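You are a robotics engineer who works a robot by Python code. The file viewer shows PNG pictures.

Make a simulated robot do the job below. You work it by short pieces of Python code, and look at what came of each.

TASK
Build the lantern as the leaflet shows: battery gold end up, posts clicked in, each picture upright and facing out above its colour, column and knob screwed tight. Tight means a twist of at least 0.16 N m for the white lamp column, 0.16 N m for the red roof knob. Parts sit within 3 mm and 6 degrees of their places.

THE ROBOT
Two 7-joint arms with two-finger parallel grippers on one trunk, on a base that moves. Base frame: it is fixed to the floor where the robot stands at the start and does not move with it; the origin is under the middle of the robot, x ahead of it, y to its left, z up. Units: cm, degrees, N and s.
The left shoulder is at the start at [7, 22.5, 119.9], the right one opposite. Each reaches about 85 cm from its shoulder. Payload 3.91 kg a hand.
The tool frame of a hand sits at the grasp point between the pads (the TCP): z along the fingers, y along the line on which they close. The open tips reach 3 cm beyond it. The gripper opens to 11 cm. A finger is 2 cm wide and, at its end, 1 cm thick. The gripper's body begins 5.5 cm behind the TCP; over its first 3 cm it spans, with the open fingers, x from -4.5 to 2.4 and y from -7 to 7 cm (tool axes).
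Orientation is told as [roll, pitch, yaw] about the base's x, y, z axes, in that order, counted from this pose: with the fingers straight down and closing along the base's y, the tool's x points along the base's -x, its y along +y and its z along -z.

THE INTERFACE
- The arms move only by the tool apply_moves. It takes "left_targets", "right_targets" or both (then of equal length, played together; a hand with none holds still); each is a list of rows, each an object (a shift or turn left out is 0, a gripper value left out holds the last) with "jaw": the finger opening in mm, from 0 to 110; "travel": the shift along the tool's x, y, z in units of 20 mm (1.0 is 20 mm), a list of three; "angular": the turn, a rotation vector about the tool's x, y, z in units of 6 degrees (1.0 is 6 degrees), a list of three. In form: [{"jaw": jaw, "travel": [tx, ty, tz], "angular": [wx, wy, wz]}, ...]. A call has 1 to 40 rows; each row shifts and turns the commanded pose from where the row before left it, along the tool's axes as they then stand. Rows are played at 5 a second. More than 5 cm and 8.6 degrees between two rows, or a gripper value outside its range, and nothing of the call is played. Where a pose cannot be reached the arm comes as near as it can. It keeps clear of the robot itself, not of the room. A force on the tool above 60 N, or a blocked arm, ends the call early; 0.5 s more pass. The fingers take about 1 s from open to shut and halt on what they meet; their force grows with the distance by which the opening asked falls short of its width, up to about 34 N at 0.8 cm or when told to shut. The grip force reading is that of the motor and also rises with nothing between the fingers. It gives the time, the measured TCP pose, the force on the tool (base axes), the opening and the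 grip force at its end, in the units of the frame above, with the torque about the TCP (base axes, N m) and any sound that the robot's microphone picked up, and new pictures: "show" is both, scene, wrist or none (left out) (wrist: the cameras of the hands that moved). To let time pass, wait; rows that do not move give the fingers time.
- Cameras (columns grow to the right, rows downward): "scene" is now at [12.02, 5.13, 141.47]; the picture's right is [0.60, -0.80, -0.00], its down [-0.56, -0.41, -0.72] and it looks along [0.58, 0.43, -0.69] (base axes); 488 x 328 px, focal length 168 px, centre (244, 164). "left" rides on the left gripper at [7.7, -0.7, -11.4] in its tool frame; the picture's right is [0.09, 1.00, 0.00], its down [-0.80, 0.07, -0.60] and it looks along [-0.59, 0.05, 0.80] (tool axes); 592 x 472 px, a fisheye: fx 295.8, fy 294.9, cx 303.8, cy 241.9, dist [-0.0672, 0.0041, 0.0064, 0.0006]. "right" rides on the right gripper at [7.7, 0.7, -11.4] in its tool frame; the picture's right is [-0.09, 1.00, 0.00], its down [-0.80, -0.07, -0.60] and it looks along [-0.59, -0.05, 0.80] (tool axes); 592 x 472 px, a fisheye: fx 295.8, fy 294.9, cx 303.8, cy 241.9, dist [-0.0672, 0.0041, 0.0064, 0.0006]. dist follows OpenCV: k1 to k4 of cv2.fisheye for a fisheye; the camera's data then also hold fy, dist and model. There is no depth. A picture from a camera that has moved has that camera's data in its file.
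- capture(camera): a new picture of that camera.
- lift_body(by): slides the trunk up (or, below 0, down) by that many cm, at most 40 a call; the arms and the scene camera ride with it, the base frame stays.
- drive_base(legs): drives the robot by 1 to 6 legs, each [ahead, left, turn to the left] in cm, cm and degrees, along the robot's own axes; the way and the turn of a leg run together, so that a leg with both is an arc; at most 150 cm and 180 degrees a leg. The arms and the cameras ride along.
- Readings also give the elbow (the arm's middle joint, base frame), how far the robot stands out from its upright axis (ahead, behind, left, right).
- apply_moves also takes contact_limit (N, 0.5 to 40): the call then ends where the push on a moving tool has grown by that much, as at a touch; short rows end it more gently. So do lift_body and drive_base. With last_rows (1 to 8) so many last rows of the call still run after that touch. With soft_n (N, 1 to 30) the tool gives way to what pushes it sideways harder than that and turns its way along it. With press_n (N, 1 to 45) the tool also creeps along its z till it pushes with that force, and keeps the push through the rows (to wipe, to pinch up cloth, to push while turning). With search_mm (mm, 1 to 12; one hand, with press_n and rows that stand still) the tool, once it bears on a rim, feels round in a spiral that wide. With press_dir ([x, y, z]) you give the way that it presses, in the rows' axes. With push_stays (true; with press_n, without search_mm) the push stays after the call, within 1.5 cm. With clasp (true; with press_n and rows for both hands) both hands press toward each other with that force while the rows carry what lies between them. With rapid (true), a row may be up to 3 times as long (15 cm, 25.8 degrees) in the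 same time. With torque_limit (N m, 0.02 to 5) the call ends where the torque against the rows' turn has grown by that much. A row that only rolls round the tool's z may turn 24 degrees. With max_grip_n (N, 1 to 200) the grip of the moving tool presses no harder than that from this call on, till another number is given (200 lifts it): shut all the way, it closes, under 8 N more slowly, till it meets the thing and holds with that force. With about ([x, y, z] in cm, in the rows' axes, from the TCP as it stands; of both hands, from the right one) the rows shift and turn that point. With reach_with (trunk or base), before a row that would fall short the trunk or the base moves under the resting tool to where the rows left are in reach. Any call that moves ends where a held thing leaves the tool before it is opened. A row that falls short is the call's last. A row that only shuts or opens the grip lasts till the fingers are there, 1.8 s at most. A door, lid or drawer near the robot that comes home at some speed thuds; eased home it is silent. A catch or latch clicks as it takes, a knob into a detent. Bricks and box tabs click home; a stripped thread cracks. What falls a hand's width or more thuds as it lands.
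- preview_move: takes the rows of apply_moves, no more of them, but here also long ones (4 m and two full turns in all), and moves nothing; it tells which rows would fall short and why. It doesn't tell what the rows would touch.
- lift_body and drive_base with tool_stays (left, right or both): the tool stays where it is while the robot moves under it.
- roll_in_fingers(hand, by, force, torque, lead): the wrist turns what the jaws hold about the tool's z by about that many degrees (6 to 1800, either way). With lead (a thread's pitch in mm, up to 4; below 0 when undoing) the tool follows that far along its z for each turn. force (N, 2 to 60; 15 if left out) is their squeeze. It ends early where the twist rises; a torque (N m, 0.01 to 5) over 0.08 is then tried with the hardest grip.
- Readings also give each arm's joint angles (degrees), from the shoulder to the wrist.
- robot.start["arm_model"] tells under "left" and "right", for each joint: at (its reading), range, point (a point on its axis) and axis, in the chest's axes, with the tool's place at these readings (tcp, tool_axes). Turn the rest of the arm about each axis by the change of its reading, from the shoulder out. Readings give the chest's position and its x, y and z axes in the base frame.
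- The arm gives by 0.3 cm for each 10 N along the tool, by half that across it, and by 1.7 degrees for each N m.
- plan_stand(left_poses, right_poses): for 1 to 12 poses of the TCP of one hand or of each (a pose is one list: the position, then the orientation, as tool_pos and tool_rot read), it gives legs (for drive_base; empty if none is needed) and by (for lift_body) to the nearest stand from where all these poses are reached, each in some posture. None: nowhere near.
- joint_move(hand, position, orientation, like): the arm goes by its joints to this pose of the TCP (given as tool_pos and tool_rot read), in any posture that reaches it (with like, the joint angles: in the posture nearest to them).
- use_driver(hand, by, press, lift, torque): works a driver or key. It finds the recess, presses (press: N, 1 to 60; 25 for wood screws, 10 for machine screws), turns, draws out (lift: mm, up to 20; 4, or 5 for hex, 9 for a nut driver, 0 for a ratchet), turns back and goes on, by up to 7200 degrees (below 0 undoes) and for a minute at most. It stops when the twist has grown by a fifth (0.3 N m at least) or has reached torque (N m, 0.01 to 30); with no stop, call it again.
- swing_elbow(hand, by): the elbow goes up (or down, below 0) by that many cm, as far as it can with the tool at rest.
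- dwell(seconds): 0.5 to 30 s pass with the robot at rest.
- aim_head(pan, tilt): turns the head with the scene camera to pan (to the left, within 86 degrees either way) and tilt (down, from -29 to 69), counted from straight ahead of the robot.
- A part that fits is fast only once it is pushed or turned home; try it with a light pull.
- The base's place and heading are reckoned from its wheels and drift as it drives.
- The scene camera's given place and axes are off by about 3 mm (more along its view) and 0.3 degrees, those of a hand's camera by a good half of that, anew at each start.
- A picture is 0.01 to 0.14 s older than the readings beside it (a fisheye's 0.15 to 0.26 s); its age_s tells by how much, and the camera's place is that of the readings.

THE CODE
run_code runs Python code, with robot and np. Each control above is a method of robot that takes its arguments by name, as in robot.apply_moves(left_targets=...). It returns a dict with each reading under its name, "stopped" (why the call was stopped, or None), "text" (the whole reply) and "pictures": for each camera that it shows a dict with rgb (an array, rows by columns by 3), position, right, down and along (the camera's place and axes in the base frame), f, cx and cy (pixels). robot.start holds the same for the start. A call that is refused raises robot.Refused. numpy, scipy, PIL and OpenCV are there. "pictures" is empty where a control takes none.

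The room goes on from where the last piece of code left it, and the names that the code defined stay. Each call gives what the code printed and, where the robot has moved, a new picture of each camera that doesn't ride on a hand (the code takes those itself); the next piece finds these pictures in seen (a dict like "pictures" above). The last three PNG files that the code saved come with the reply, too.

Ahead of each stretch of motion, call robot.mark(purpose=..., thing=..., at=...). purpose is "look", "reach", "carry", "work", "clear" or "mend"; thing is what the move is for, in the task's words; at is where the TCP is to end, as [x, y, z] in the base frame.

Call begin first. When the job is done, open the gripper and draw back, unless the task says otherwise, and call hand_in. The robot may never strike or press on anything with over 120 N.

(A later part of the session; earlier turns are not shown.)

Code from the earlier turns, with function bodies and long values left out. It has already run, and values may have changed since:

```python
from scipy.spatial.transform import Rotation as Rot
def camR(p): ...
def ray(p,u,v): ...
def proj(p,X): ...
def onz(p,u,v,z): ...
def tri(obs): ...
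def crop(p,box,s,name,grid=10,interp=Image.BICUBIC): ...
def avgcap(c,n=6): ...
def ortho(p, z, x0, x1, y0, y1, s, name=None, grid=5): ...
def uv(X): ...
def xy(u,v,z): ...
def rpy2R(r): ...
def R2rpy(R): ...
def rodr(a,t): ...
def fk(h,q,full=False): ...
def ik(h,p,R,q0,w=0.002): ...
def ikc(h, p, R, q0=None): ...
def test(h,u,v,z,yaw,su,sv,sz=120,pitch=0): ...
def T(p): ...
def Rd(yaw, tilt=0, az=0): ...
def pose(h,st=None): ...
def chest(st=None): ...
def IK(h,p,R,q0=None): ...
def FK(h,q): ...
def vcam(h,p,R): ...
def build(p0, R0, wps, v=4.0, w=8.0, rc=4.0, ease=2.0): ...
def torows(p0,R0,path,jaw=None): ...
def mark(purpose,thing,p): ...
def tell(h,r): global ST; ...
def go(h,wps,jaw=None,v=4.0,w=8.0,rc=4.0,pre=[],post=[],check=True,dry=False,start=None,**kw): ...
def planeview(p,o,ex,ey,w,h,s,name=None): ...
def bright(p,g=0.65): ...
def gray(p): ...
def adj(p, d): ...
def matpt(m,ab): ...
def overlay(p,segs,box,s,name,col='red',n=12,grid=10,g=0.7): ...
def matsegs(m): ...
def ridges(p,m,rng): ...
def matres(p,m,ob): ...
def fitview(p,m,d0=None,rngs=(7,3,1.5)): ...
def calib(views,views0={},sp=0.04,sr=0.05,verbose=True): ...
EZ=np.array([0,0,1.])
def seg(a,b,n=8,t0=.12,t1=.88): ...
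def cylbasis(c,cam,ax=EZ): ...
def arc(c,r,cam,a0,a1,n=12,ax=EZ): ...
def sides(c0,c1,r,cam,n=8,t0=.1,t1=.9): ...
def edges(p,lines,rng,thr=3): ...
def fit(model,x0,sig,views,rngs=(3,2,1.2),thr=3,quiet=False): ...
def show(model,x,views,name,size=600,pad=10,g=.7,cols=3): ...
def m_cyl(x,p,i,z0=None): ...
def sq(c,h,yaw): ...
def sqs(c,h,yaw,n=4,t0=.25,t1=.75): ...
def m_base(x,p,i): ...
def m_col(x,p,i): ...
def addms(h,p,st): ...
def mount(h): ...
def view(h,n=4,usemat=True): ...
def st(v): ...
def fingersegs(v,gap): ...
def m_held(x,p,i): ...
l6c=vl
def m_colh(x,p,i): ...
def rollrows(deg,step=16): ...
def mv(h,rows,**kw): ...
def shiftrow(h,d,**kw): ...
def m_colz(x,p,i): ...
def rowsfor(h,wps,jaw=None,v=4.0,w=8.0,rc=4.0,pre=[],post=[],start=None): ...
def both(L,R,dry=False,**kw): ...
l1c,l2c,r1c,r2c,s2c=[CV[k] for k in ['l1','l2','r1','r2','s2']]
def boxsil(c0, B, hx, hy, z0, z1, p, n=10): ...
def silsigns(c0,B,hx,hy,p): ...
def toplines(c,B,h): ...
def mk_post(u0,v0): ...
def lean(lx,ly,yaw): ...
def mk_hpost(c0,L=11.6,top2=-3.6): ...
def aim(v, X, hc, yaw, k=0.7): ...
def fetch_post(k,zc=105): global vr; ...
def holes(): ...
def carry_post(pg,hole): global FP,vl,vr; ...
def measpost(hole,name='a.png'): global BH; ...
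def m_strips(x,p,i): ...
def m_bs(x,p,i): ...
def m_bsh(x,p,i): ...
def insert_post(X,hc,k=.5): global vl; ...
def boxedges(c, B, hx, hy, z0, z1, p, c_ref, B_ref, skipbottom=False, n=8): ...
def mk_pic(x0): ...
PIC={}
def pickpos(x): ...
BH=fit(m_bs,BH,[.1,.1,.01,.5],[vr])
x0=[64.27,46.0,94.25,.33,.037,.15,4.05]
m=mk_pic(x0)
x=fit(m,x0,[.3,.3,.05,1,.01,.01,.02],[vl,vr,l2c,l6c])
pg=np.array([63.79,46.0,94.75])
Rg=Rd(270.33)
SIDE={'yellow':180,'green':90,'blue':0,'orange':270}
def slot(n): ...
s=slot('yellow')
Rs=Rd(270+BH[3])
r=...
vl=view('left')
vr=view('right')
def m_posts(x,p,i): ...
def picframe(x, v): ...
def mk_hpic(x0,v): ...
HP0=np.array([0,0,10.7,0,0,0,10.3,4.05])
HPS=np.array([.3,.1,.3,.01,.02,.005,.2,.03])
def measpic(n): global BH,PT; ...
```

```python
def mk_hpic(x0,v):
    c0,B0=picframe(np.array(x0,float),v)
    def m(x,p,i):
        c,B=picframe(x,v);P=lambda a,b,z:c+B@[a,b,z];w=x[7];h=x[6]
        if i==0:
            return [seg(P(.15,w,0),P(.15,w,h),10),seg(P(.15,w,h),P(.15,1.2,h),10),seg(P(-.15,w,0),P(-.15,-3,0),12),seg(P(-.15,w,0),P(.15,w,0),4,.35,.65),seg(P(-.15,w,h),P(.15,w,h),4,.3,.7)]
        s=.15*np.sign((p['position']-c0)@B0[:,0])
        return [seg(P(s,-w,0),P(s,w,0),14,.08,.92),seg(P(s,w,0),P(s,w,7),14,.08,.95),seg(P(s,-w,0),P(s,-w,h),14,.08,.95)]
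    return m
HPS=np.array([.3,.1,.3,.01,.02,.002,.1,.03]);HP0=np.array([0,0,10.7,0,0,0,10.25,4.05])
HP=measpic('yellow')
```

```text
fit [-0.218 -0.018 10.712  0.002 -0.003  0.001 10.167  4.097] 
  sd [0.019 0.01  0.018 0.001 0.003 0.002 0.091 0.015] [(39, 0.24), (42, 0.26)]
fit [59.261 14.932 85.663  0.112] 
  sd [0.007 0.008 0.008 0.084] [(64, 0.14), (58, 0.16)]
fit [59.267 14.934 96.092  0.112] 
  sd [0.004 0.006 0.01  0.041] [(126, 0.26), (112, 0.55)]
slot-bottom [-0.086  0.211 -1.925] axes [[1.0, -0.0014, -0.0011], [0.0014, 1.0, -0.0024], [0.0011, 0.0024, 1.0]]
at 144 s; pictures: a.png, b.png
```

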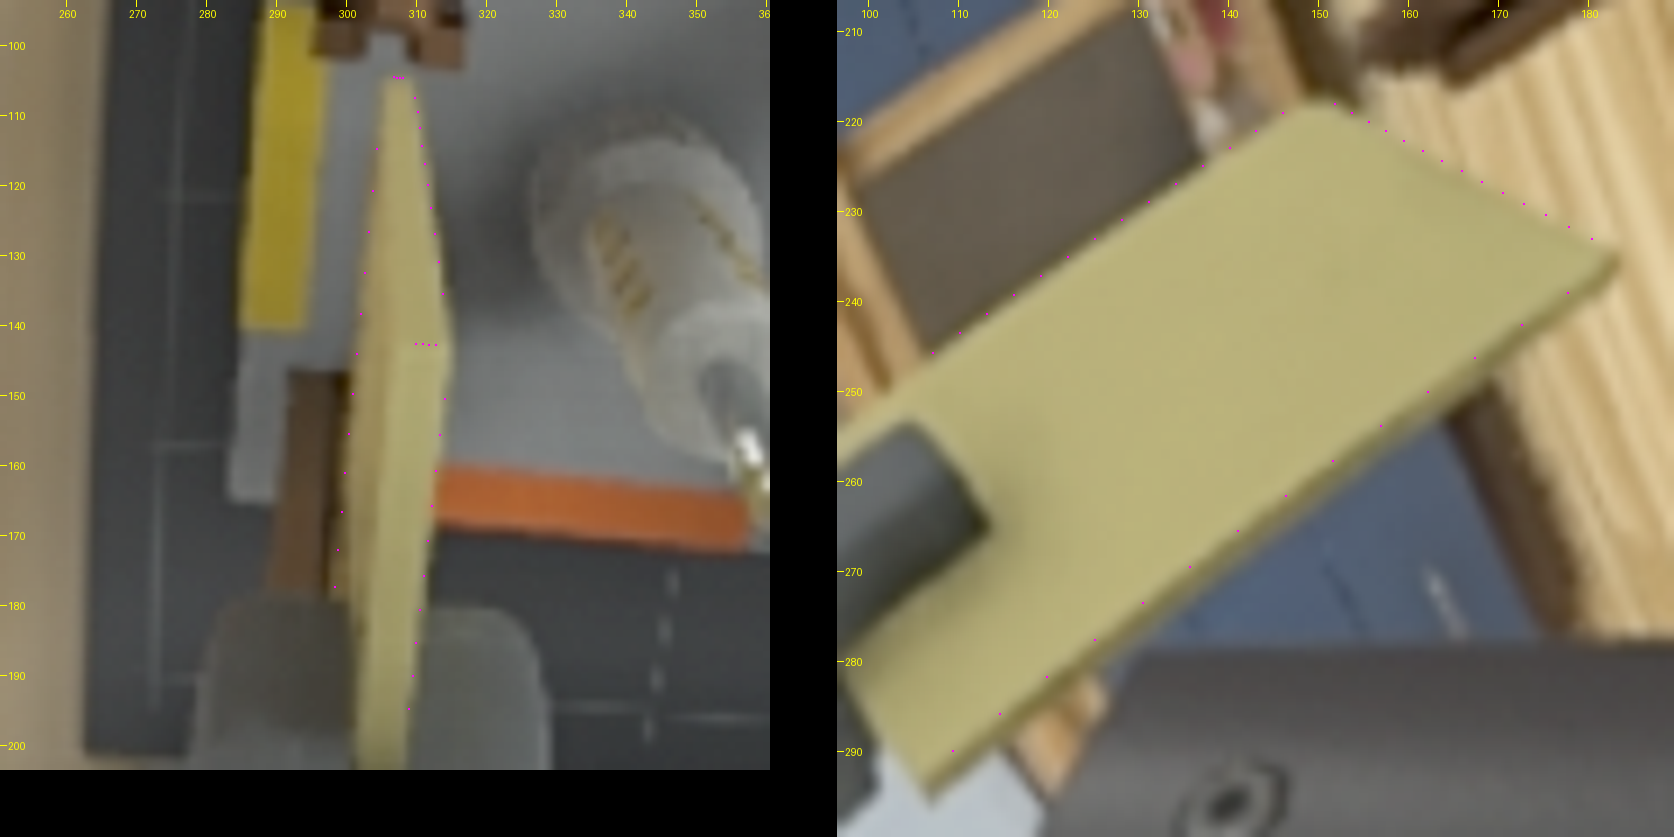

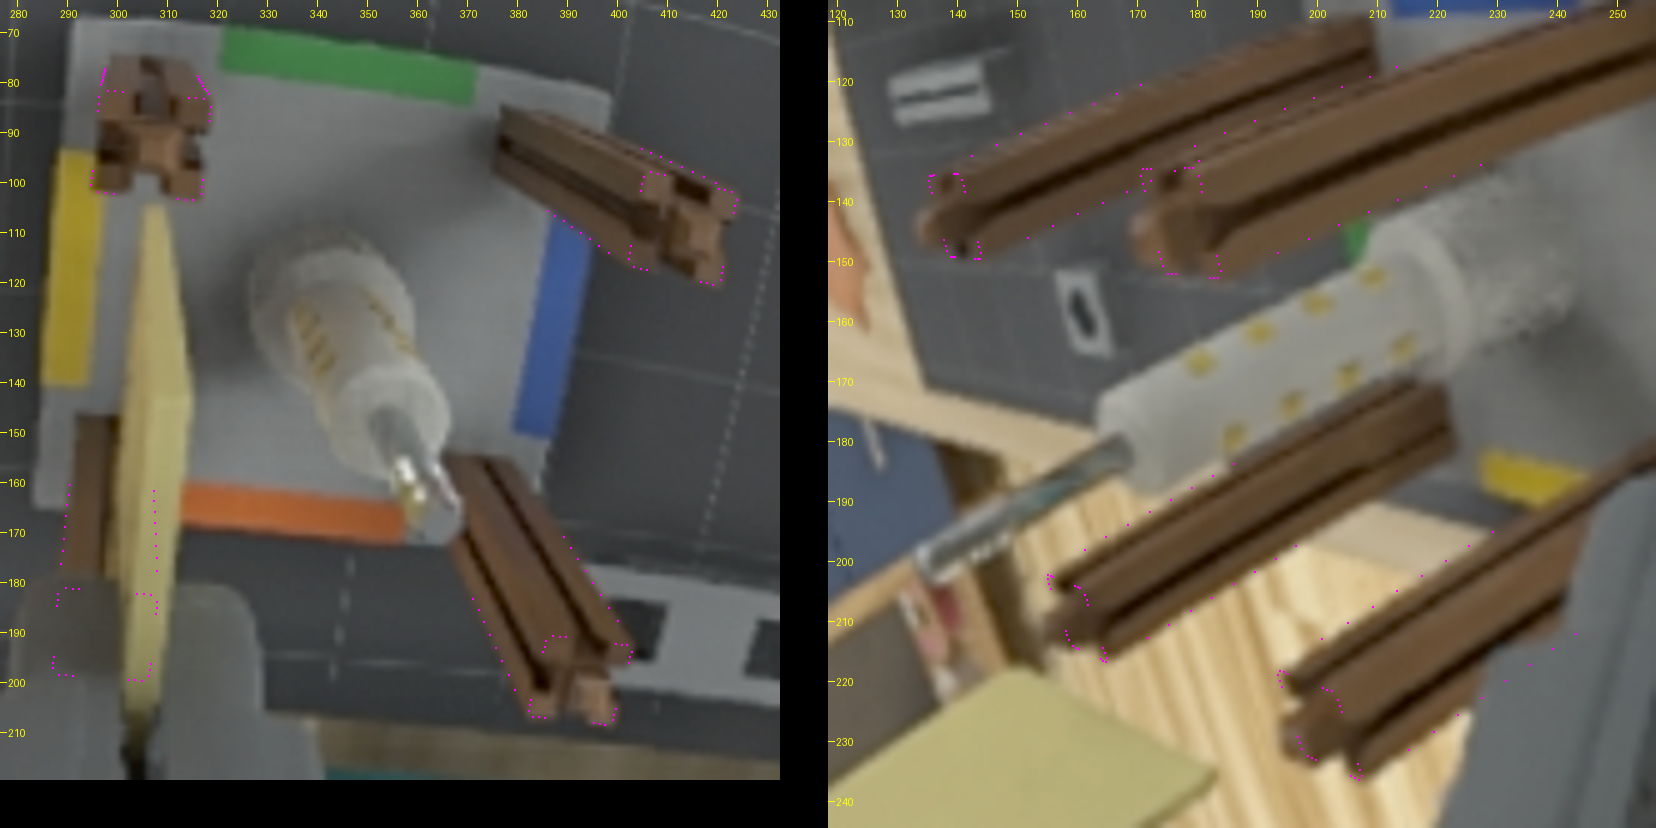

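```python
def insert_pic(n,x,yaw):
    global vl,vr
    c,B=picframe(x,vl);Bg=Rd(yaw+BH[3])@np.array([[0,1,0],[1,0,0],[0,0,-1.]])
    Rg=Rot.from_rotvec(.8*Rot.from_matrix(Bg@B.T).as_rotvec()).as_matrix()@vl['R']
    pg=slot(n)-Rg@x[:3];pe=pg-[0,0,96.15-85.67];print(pg,R2rpy(Rg))
    mark('carry',n+' picture',pe)
    r=go('left',[(pg+[0,0,1.3],Rg,.3),(pg-[0,0,1],Rg),(pe+[0,0,.6],Rg),(pe-[0,0,.3],Rg)],v=[.35,.35,.5,.3],start=st(vl),contact_limit=5)
    print('over seat',r['left_tool_pos'][2]-pe[2])
    vl=view('left');vr=view('right')
    crop(bright(vl),(200,50,480,280),4,'a.png');crop(bright(vr),(80,90,320,280),5,'b.png')
HP[0]=-.18
insert_pic('yellow',HP,270)
```

```text
[ 54.667  15.072 106.863] [  0.075   0.17  -89.846]
33 rows; preview: every row is in reach
t 151.2 left pos [54.651 15.056 96.47 ] rpy [ -0.1  -0.1 -90. ] F [ 0.754 -2.674 -0.7  ] M [-0.063, -0.004, 0.02] gap 0.23 grip 33.6 
  q [120.5, -5.3, -112.0, 99.7, -60.1, 25.6, 105.9] stopped stopped in row 33 (left hand): the force on the tool changed by as much as was asked; the commanded pose now lies on the row's line, as far along as the tool got {"left joints allow a turn about the tool's z of": [120.0, -70.0], 'stops so far': 1, 'stopped in row 33 (left hand)': "the force on the tool changed by as much as was asked; the commanded pose now lies on the row's line, as far along as the tool got"}
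over seat 0.08721749936522372
view left 91 e [ 0.024 -0.076 -0.039  0.057 -0.067 -0.018] tcp [54.628 15.102 96.428] rpy [  0.052  -0.009 -90.009]
view right 137 e [ 0.077 -0.031  0.01   0.023  0.117 -0.009] tcp [62.016 -6.045 99.992] rpy [-34.892   0.055 179.928]
at 151 s; pictures: scene, a.png, b.png
```

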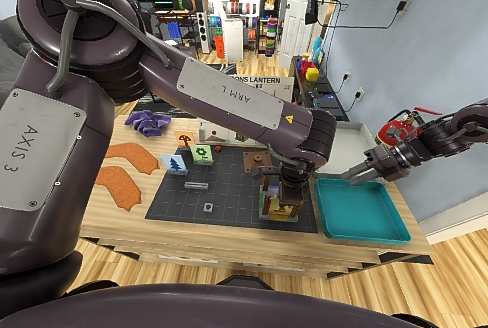

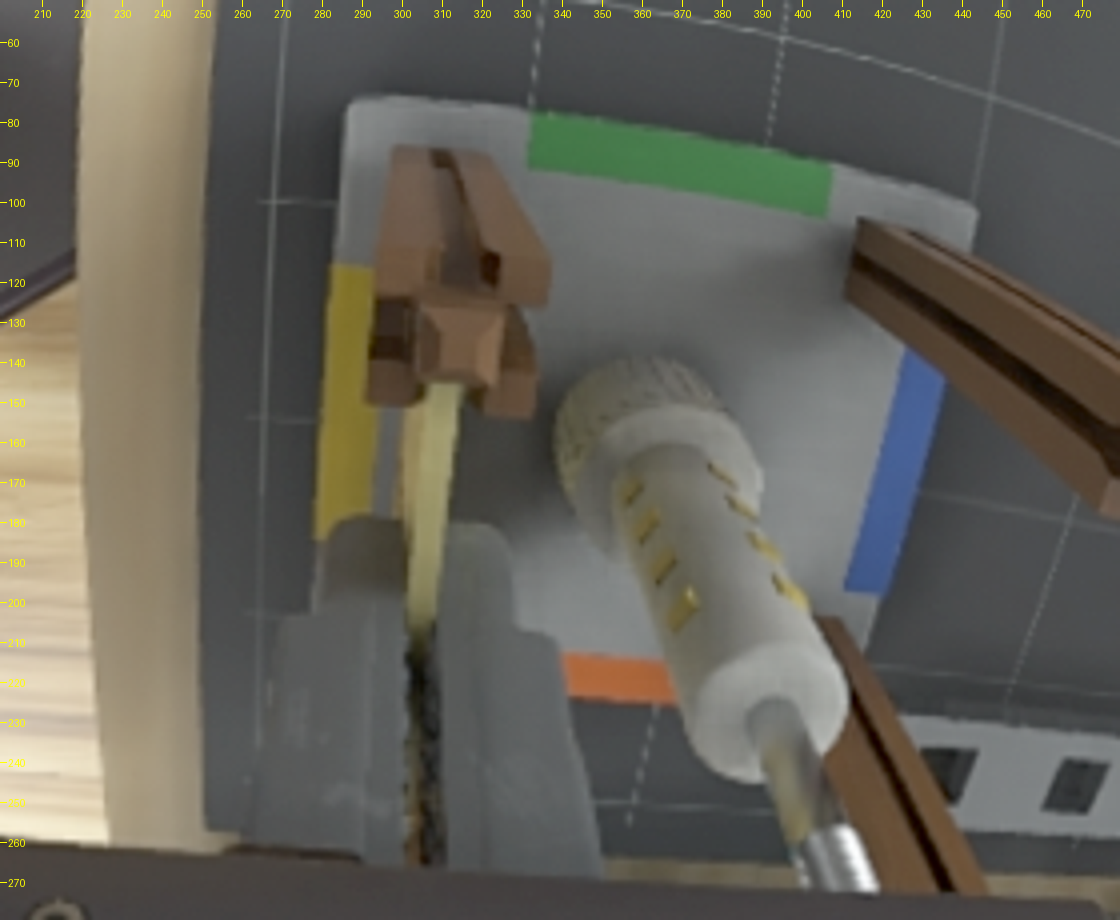

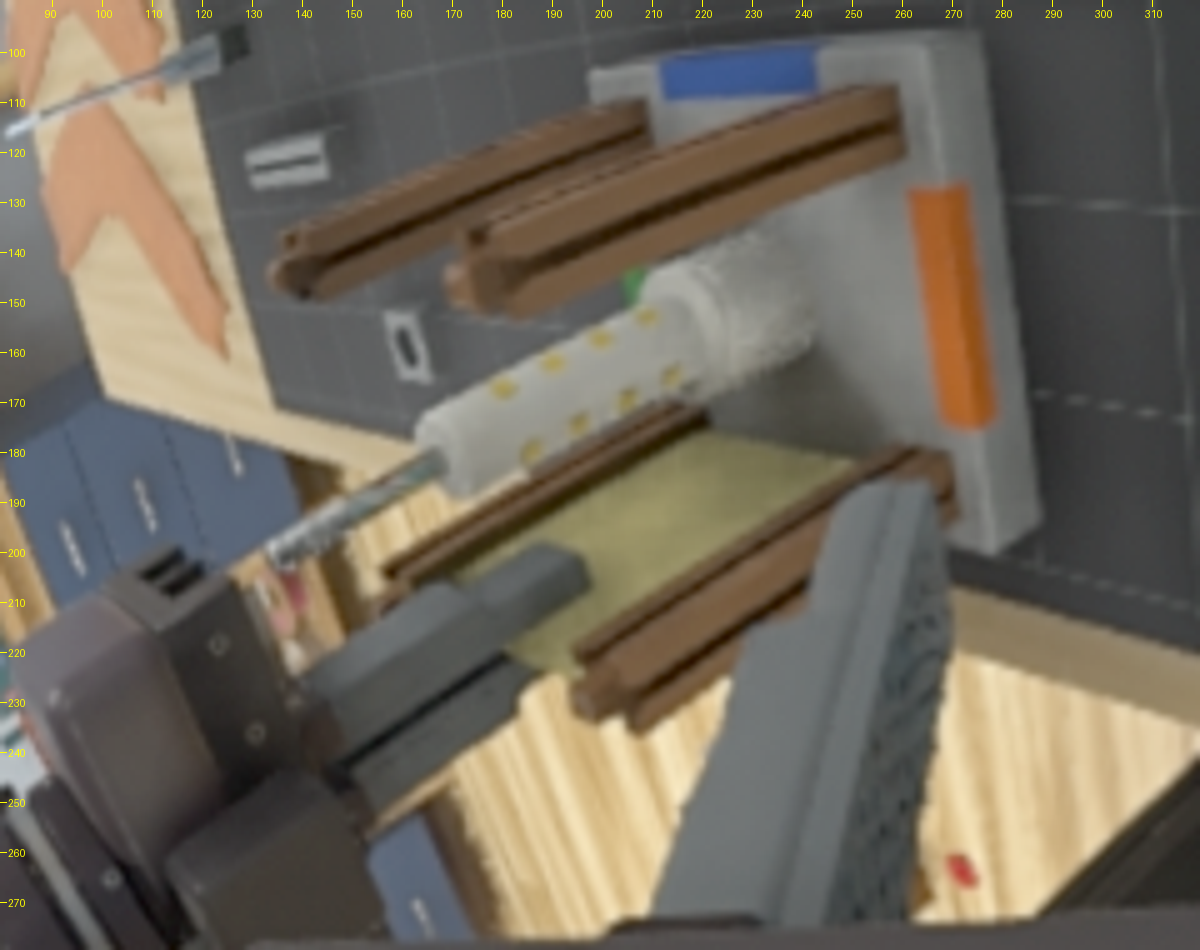

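```python
def fetch_pic(n,yaw0,yaw,zc=105):
    global vl,vr
    p,R=st(vl);pg=pickpos(PIC[n])-[.03,0,0];Rg=Rd(yaw+.33)
    mark('reach',n+' picture',pg)
    go('left',[((p[0],p[1],zc),R,2.5),((pg[0],pg[1],103),Rg,3.5),(pg,Rg)],v=[3,4.3,2],jaw=24,pre=[{'jaw':24}],post=[{},{}],start=(p,R))
    vl=view('left');vr=view('right')
    m=mk_pic(PIC[n]);x=fit(m,PIC[n],[.2,.1,.03,.5,.005,.01,.01],[vl]);show(m,x,[vl],'a.png',size=700,pad=25);print('off',pg-vl['tcp'],pickpos(x)-vl['tcp'])
    crop(bright(vr),(80,90,320,280),4,'b.png')
    return pg,Rg
pg,Rg=fetch_pic('green',270,270)
```

```text
20 rows; preview: every row is in reach
t 155.8 left pos [75.705 46.145 94.79 ] rpy [  0.1   0.4 -89.5] F [ 0.068 -0.534  0.3  ] M [0.029, 0.034, -0.04] gap 2.42 grip 0.2 
  q [113.4, 26.3, -128.9, 75.8, -67.7, 26.5, 48.1] stopped None {'left_mean force': [0.19, -0.16, 0.0], 'right_mean force': [0.12, 0.02, 0.01], "left joints allow a turn about the tool's z of": [230.0, -130.0], 'stops so far': 1}
view left 149 e [ 0.07  -0.002  0.01   0.048 -0.058  0.032] tcp [75.663 46.144 94.887] rpy [  0.093   0.487 -89.567]
view right 139 e [ 0.059 -0.033  0.025 -0.005  0.111  0.001] tcp [ 61.991  -6.005 100.024] rpy [-34.897   0.053 179.928]
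fit [76.33  46.005 94.259  0.151  0.052  0.16   4.06 ] 
  sd [0.008 0.026 0.03  0.13  0.002 0.007 0.01 ] [(44, 0.18)]
off [ 0.121 -0.081 -0.137] [ 0.159 -0.139 -0.137]
at 156 s; pictures: scene, a.png, b.png
```

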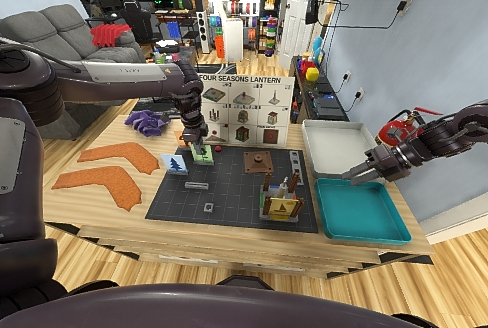

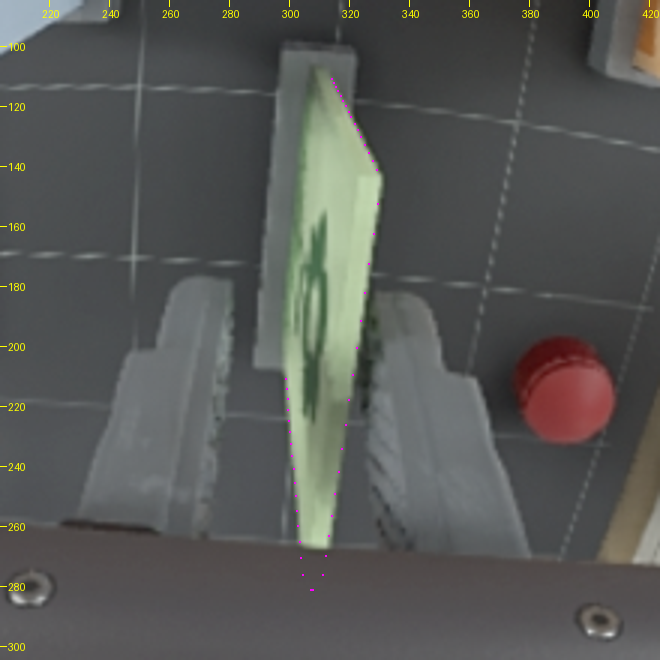

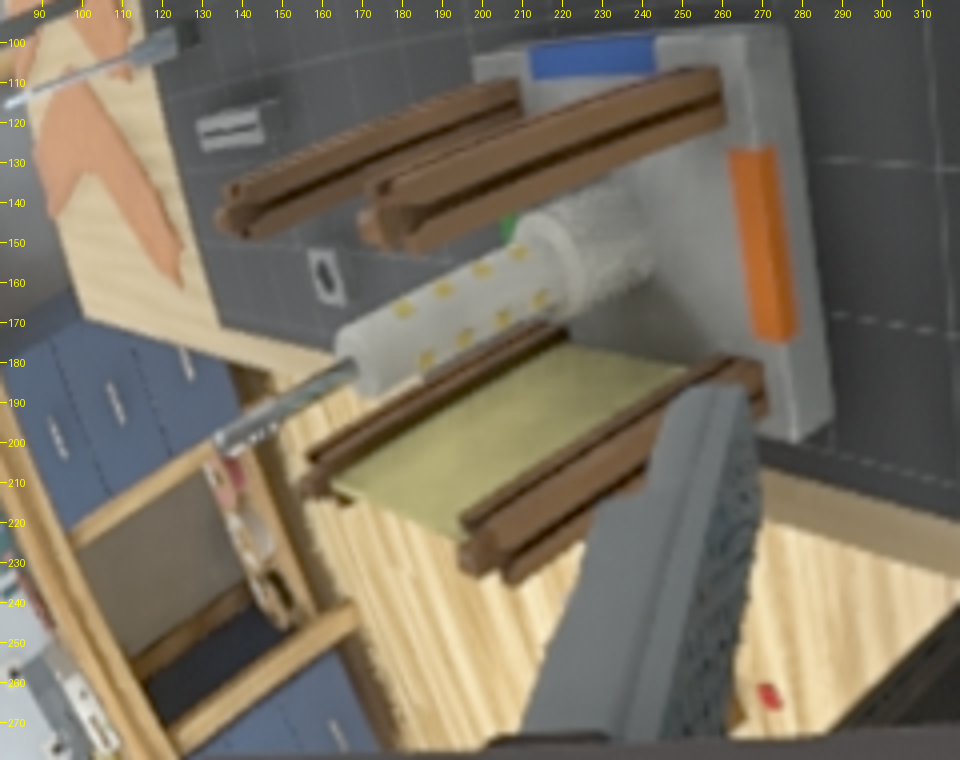

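```python
def carry_pic(n,pg,Rg,yaw,zc=111.3,mid=None):
    global vl,vr
    mark('reach',n+' picture',pg)
    r=mv('left',torows(vl['tcp'],vl['R'],[(pg,Rg,0)])+[{'jaw':0}])
    assert .15<r['left_finger_gap']<.5
    s=slot(n);Rs=Rd(yaw+BH[3]);a=np.array([pg[0],pg[1],103.]);b=np.array([s[0],s[1],zc]);d=b-a;d[2]=0;d/=np.linalg.norm(d)
    mark('carry',n+' picture',(s[0],s[1],108.6))
    y0=R2rpy(Rg)[2]%360;c=b-d*5
    go('left',[(a,Rg,5),((a+c)/2+[0,0,2],Rd(y0+(yaw-y0)*.45),6),(c,Rd(y0+(yaw-y0)*.87),2.5),(b,Rs,2),((s[0],s[1],108.6),Rs)],v=[2.5,4.2,4.2,3,1.3],start=(pg,Rg),post=[{},{}])
    vl=view('left');vr=view('right')
    return measpic(n)
HP0=np.array([-.05,0,10.75,0,0,0,10.2,4.07]);HPS[7]=.015
HP=carry_pic('green',pg-[0,.05,0],Rg,180)
```

```text
t 156.8 left pos [75.751 46.164 94.68 ] rpy [  0.2  -0.2 -89.5] F [-0.125 -0.484 -0.5  ] M [-0.005, 0.022, 0.0] gap 0.21 grip 34.0 
  q [113.0, 26.5, -128.6, 75.6, -67.3, 26.6, 48.0] stopped None {"left joints allow a turn about the tool's z of": [230.0, -130.0], 'stops so far': 1}
21 rows; preview: every row is in reach
t 161.1 left pos [ 59.392  19.573 108.76 ] rpy [   0.2   -0.2 -179.8] F [-0.556  0.247  0.3  ] M [0.0, 0.0, 0.02] gap 0.21 grip 34.0 
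  q [136.5, 2.9, -113.4, 96.3, -63.3, 43.9, 4.5] stopped None {'left_mean force': [-0.21, 0.42, -0.05], 'right_mean force': [-0.45, -0.07, 0.09], "left joints allow a turn about the tool's z of": [210.0, -170.0], 'stops so far': 1}
view left 205 e [ 0.001  0.025  0.024 -0.018 -0.012  0.084] tcp [ 59.301  19.553 108.799] rpy [   0.211   -0.229 -179.903]
view right 141 e [ 0.055 -0.043  0.021 -0.006  0.12   0.001] tcp [ 61.987  -6.011 100.014] rpy [-34.89    0.044 179.931]
fit [ 0.068 -0.03  10.806  0.003  0.005  0.002 10.237  4.06 ] 
  sd [0.015 0.009 0.019 0.001 0.003 0.002 0.076 0.008] [(38, 0.26), (39, 0.27)]
fit [59.259 14.931 85.663  0.154] 
  sd [0.009 0.009 0.008 0.087] [(57, 0.19), (50, 0.17)]
fit [59.269 14.923 96.102  0.111] 
  sd [0.005 0.005 0.01  0.044] [(124, 0.23), (113, 0.49)]
slot-bottom [-0.073 -0.017 -1.843] axes [[-0.0, -1.0, 0.0009], [1.0, -0.0, 0.0007], [-0.0007, 0.0009, 1.0]]
at 161 s; pictures: scene, a.png, b.png
```

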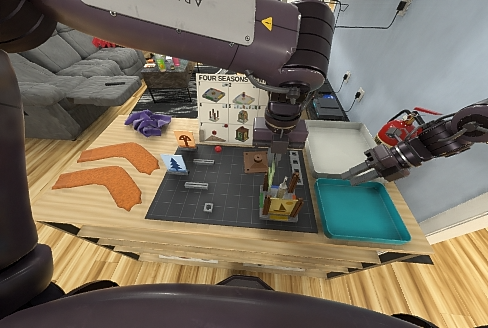

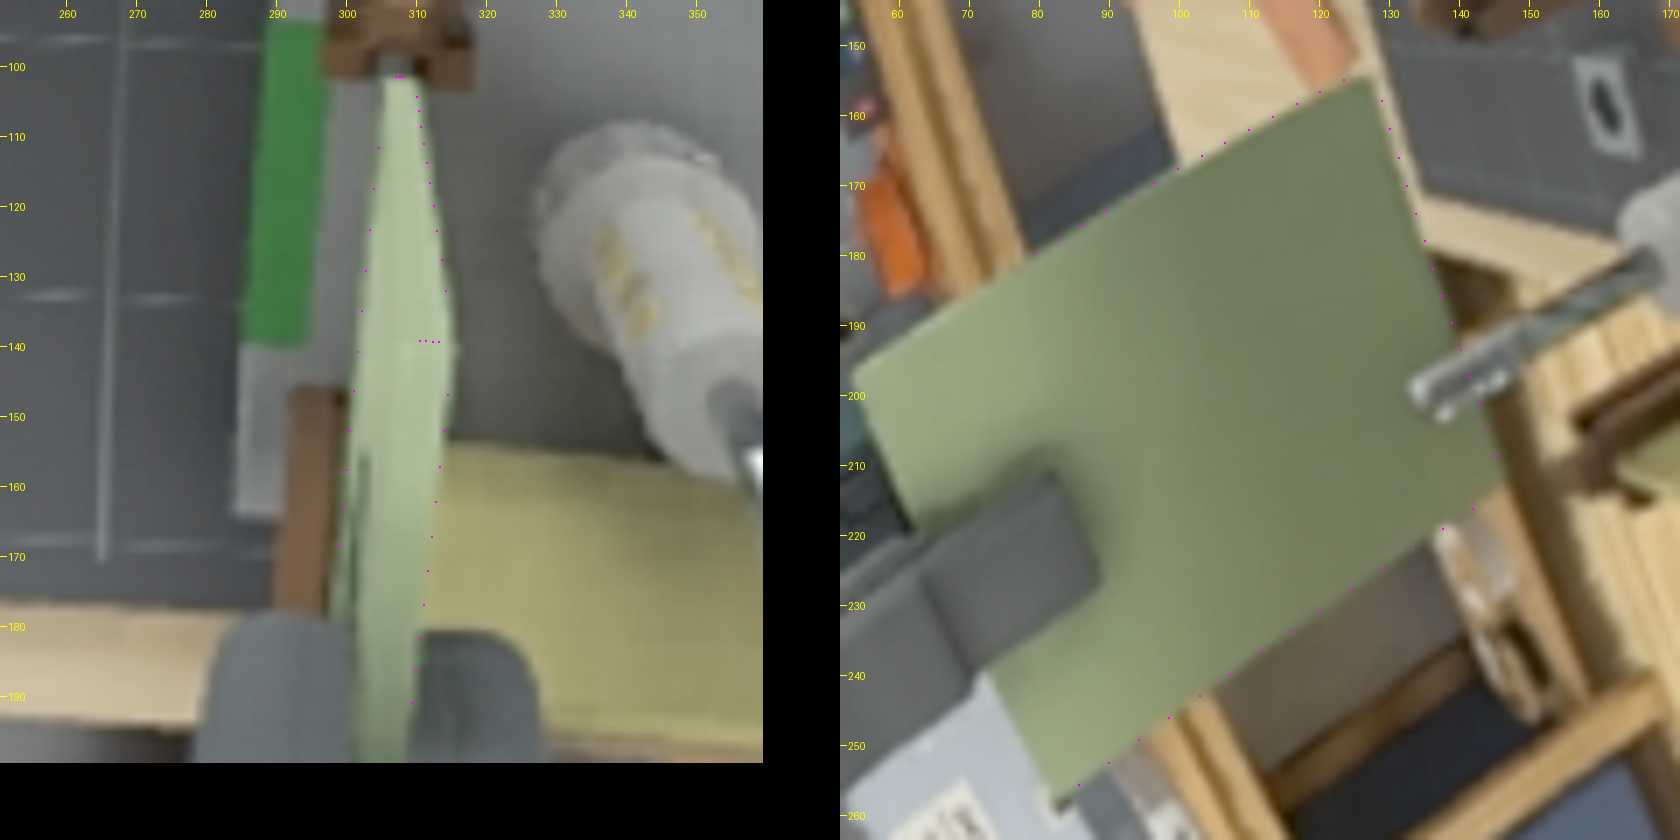

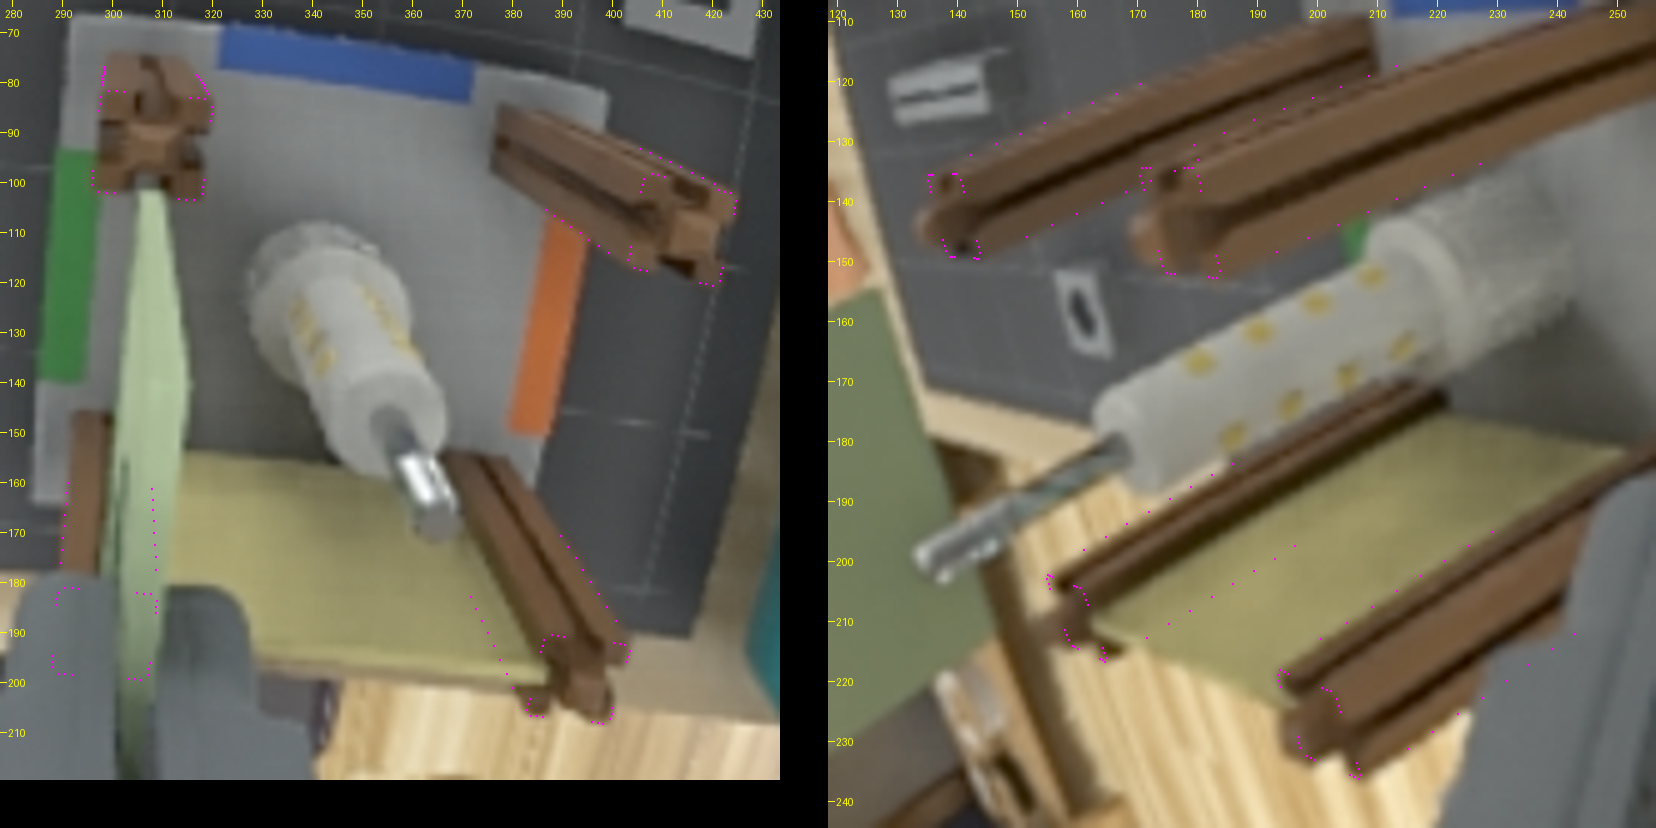

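```python
l8c=vl
insert_pic('green',HP,180)
```

```text
[ 59.234  19.529 106.956] [   0.171   -0.26  -179.796]
33 rows; preview: every row is in reach
t 168.2 left pos [59.26  19.421 96.45 ] rpy [   0.1   -0.2 -179.8] F [-0.412  0.003 -0.1  ] M [0.053, 0.007, -0.01] gap 0.21 grip 33.9 
  q [122.3, 0.4, -118.5, 98.8, -57.0, 27.8, 8.6] stopped stopped in row 33 (left hand): the force on the tool changed by as much as was asked; the commanded pose now lies on the row's line, as far along as the tool got {"left joints allow a turn about the tool's z of": [150.0, -170.0], 'stops so far': 1, 'stopped in row 33 (left hand)': "the force on the tool changed by as much as was asked; the commanded pose now lies on the row's line, as far along as the tool got"}
over seat -0.02590008130488286
view left 190 e [ 0.042  0.05  -0.082 -0.06  -0.057  0.037] tcp [59.196 19.476 96.484] rpy [   0.137   -0.193 -179.892]
view right 125 e [ 0.065 -0.043  0.02   0.014  0.133  0.012] tcp [62.008 -6.016 99.997] rpy [-34.858   0.045 179.924]
at 168 s; pictures: scene, a.png, b.png
```

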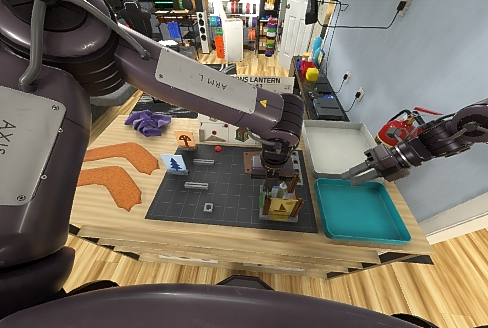

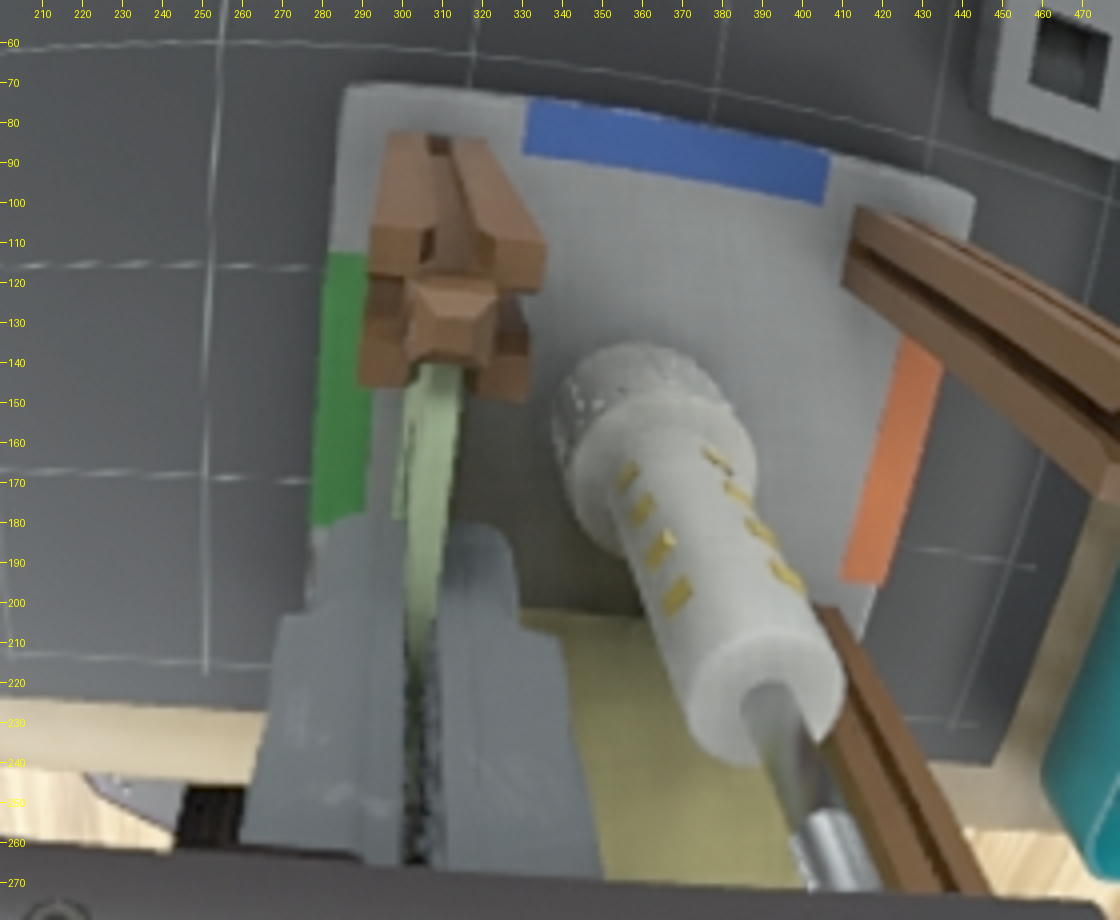

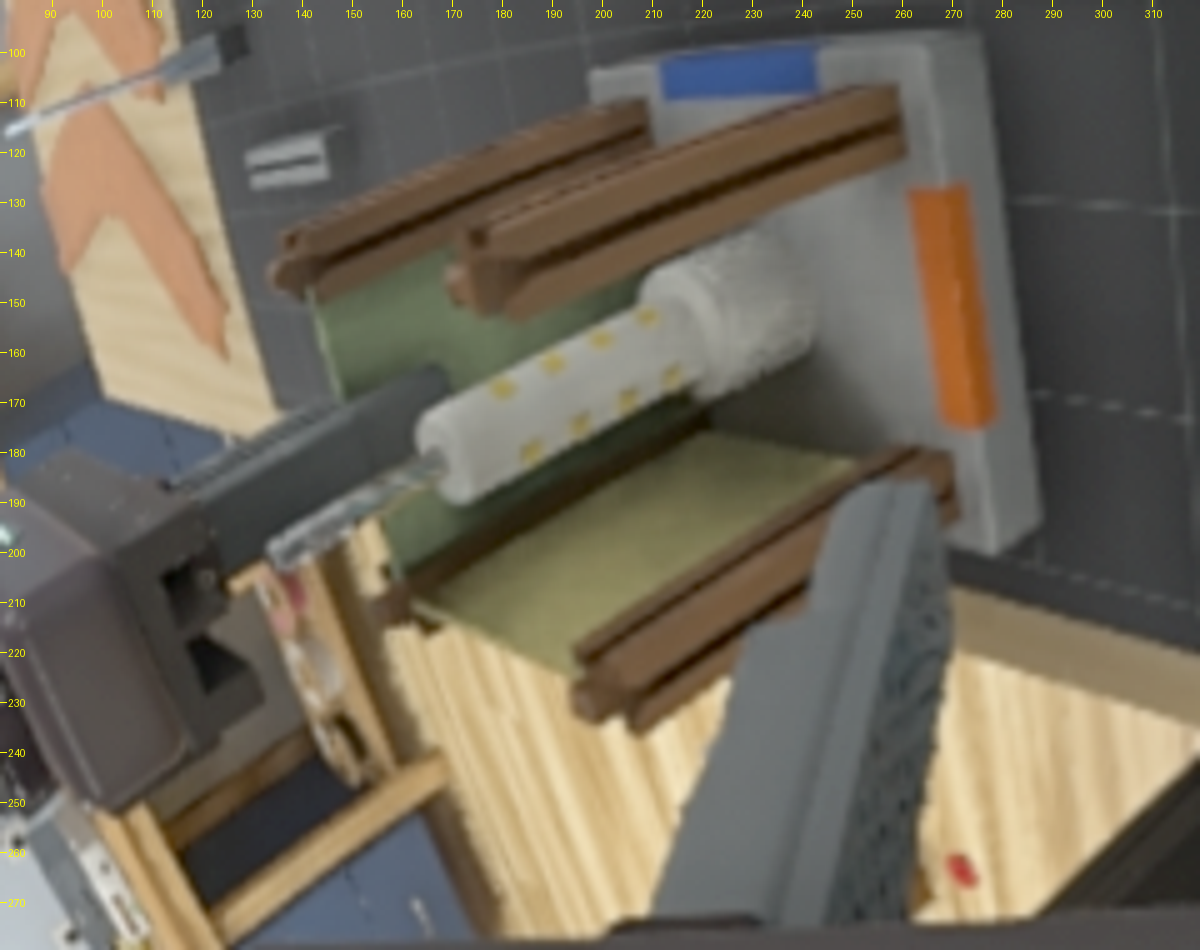

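```python
def go(h,wps,jaw=None,v=4.0,w=8.0,rc=4.0,pre=[],post=[],check=True,dry=False,start=None,**kw):
    p0,R0=start or pose(h);path=build(p0,R0,wps,v,w,rc);rows=list(pre)+torows(p0,R0,path,jaw)+list(post)
    if check or dry:
        pv=robot.preview_move(**{h+'_targets':rows[:40]});print(len(rows),'rows; preview:',pv['text'][:800])
        if dry: return path
        assert 'every row is in reach' in pv['text']
    assert len(rows)<=40
    r=robot.apply_moves(**{h+'_targets':rows},**kw);tell(h,r);return r
s=slot('orange');p=vl['tcp']
_=go('left',[((p[0],p[1],111),Rd(180)),((s[0],s[1],111),Rd(180)),((s[0],s[1],96.3),Rd(180))],dry=True)
pg,Rg=fetch_pic('orange',180,90,103.5)
```

```text
11 rows; preview: every row is in reach
23 rows; preview: every row is in reach
t 174.3 left pos [83.67  55.695 94.73 ] rpy [-0.   0.1 90.3] F [-0.305  1.215  0.7  ] M [0.039, -0.01, 0.0] gap 2.44 grip 0.2 
  q [102.3, 14.7, -141.1, 34.1, -69.6, 45.9, -157.0] stopped None {'left_mean force': [-0.18, 0.18, -0.25], 'right_mean force': [-0.08, -0.3, 0.04], "left joints allow a turn about the tool's z of": [20.0, -340.0], 'stops so far': 1}
view left 92 e [-0.206 -0.082 -0.036  0.036 -0.107 -0.005] tcp [83.8   55.653 94.747] rpy [-0.147  0.238 90.249]
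view right 121 e [ 0.075 -0.025  0.014  0.019  0.118  0.004] tcp [ 61.996  -6.    100.022] rpy [-34.869   0.062 179.922]
fit [84.072 55.602 94.197  0.947  0.04   0.155  4.024] 
  sd [0.008 0.099 0.03  0.115 0.002 0.008 0.01 ] [(35, 0.34)]
off [-0.068 -0.073  0.003] [-0.118 -0.051  0.003]
at 174 s; pictures: scene, a.png, b.png
```

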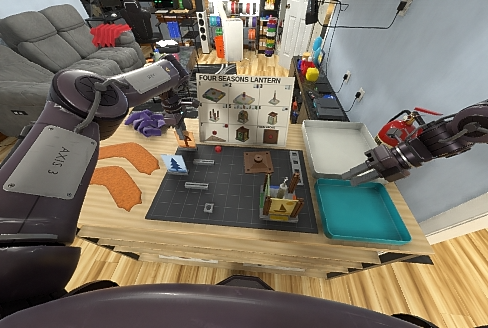

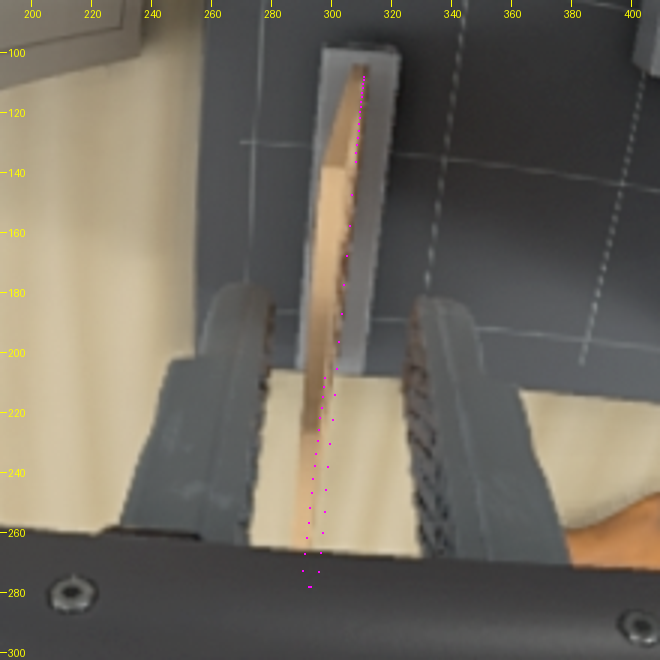

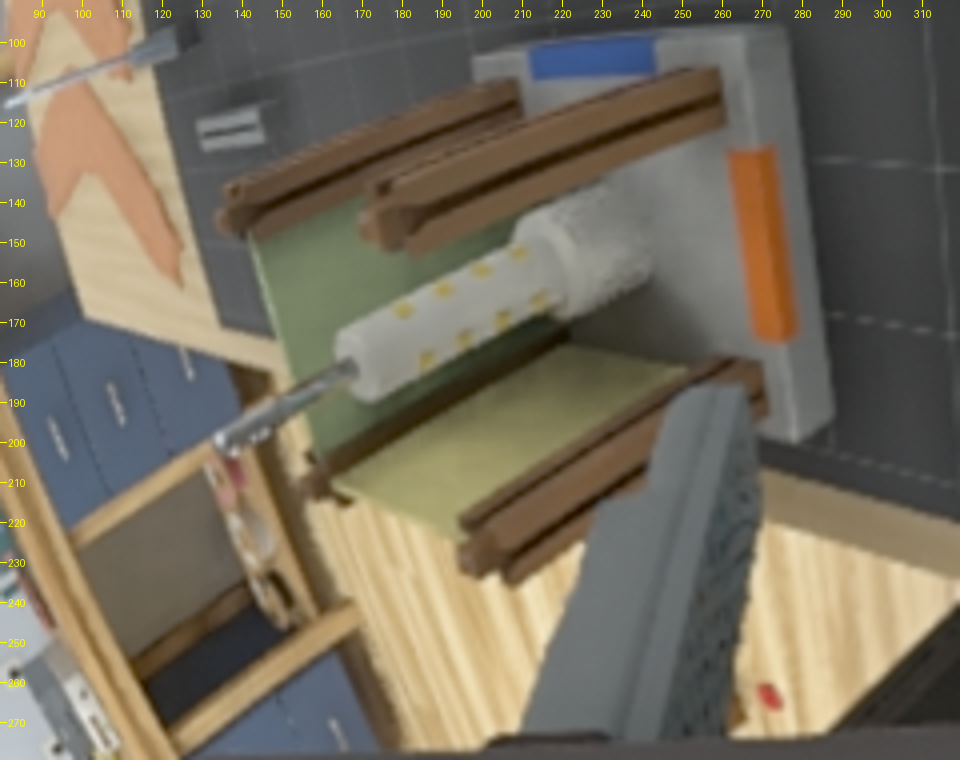

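```python
HP0[0]=0
HP=carry_pic('orange',pg+[.03,0,0],Rg,180,zc=113)
```

```text
t 175.2 left pos [83.726 55.474 94.71 ] rpy [ 0.   0.  90.3] F [0.103 0.8   1.1  ] M [-0.018, -0.068, -0.02] gap 0.27 grip 33.9 
  q [102.5, 14.9, -140.6, 34.7, -69.7, 45.3, -156.8] stopped None {"left joints allow a turn about the tool's z of": [20.0, -340.0], 'stops so far': 1}
24 rows; preview: every row is in reach
t 180.9 left pos [ 59.133  10.302 108.5  ] rpy [  -0.1   -0.1 -179.8] F [-0.553  0.659 -0.1  ] M [-0.015, -0.017, 0.0] gap 0.21 grip 34.2 
  q [132.2, -14.1, -110.0, 77.0, -68.5, 46.4, 3.0] stopped None {'left_mean force': [0.45, 0.16, -0.36], 'right_mean force': [0.07, 0.12, 0.21], "left joints allow a turn about the tool's z of": [10.0, -170.0], 'stops so far': 1}
view left 205 e [ 0.042 -0.001  0.036  0.021  0.063  0.045] tcp [ 59.244  10.195 108.565] rpy [  -0.035   -0.041 -179.862]
view right 122 e [ 0.065 -0.013  0.02   0.     0.12   0.001] tcp [ 61.981  -6.015 100.023] rpy [-34.871   0.047 179.934]
fit [-0.082 -0.039 10.866  0.003 -0.001  0.001 10.36   4.079] 
  sd [0.014 0.009 0.013 0.001 0.002 0.002 0.067 0.008] [(39, 0.25), (41, 0.23)]
fit [59.262 14.913 85.664  0.227] 
  sd [0.01  0.013 0.009 0.116] [(42, 0.34), (50, 0.26)]
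fit [59.268 14.93  96.111 -0.006] 
  sd [0.006 0.006 0.011 0.048] [(109, 0.25), (104, 0.5)]
slot-bottom [ 0.12   0.081 -1.549] axes [[0.0016, -1.0, -0.0039], [1.0, 0.0016, -0.0014], [0.0014, -0.0039, 1.0]]
at 181 s; pictures: scene, a.png, b.png
```

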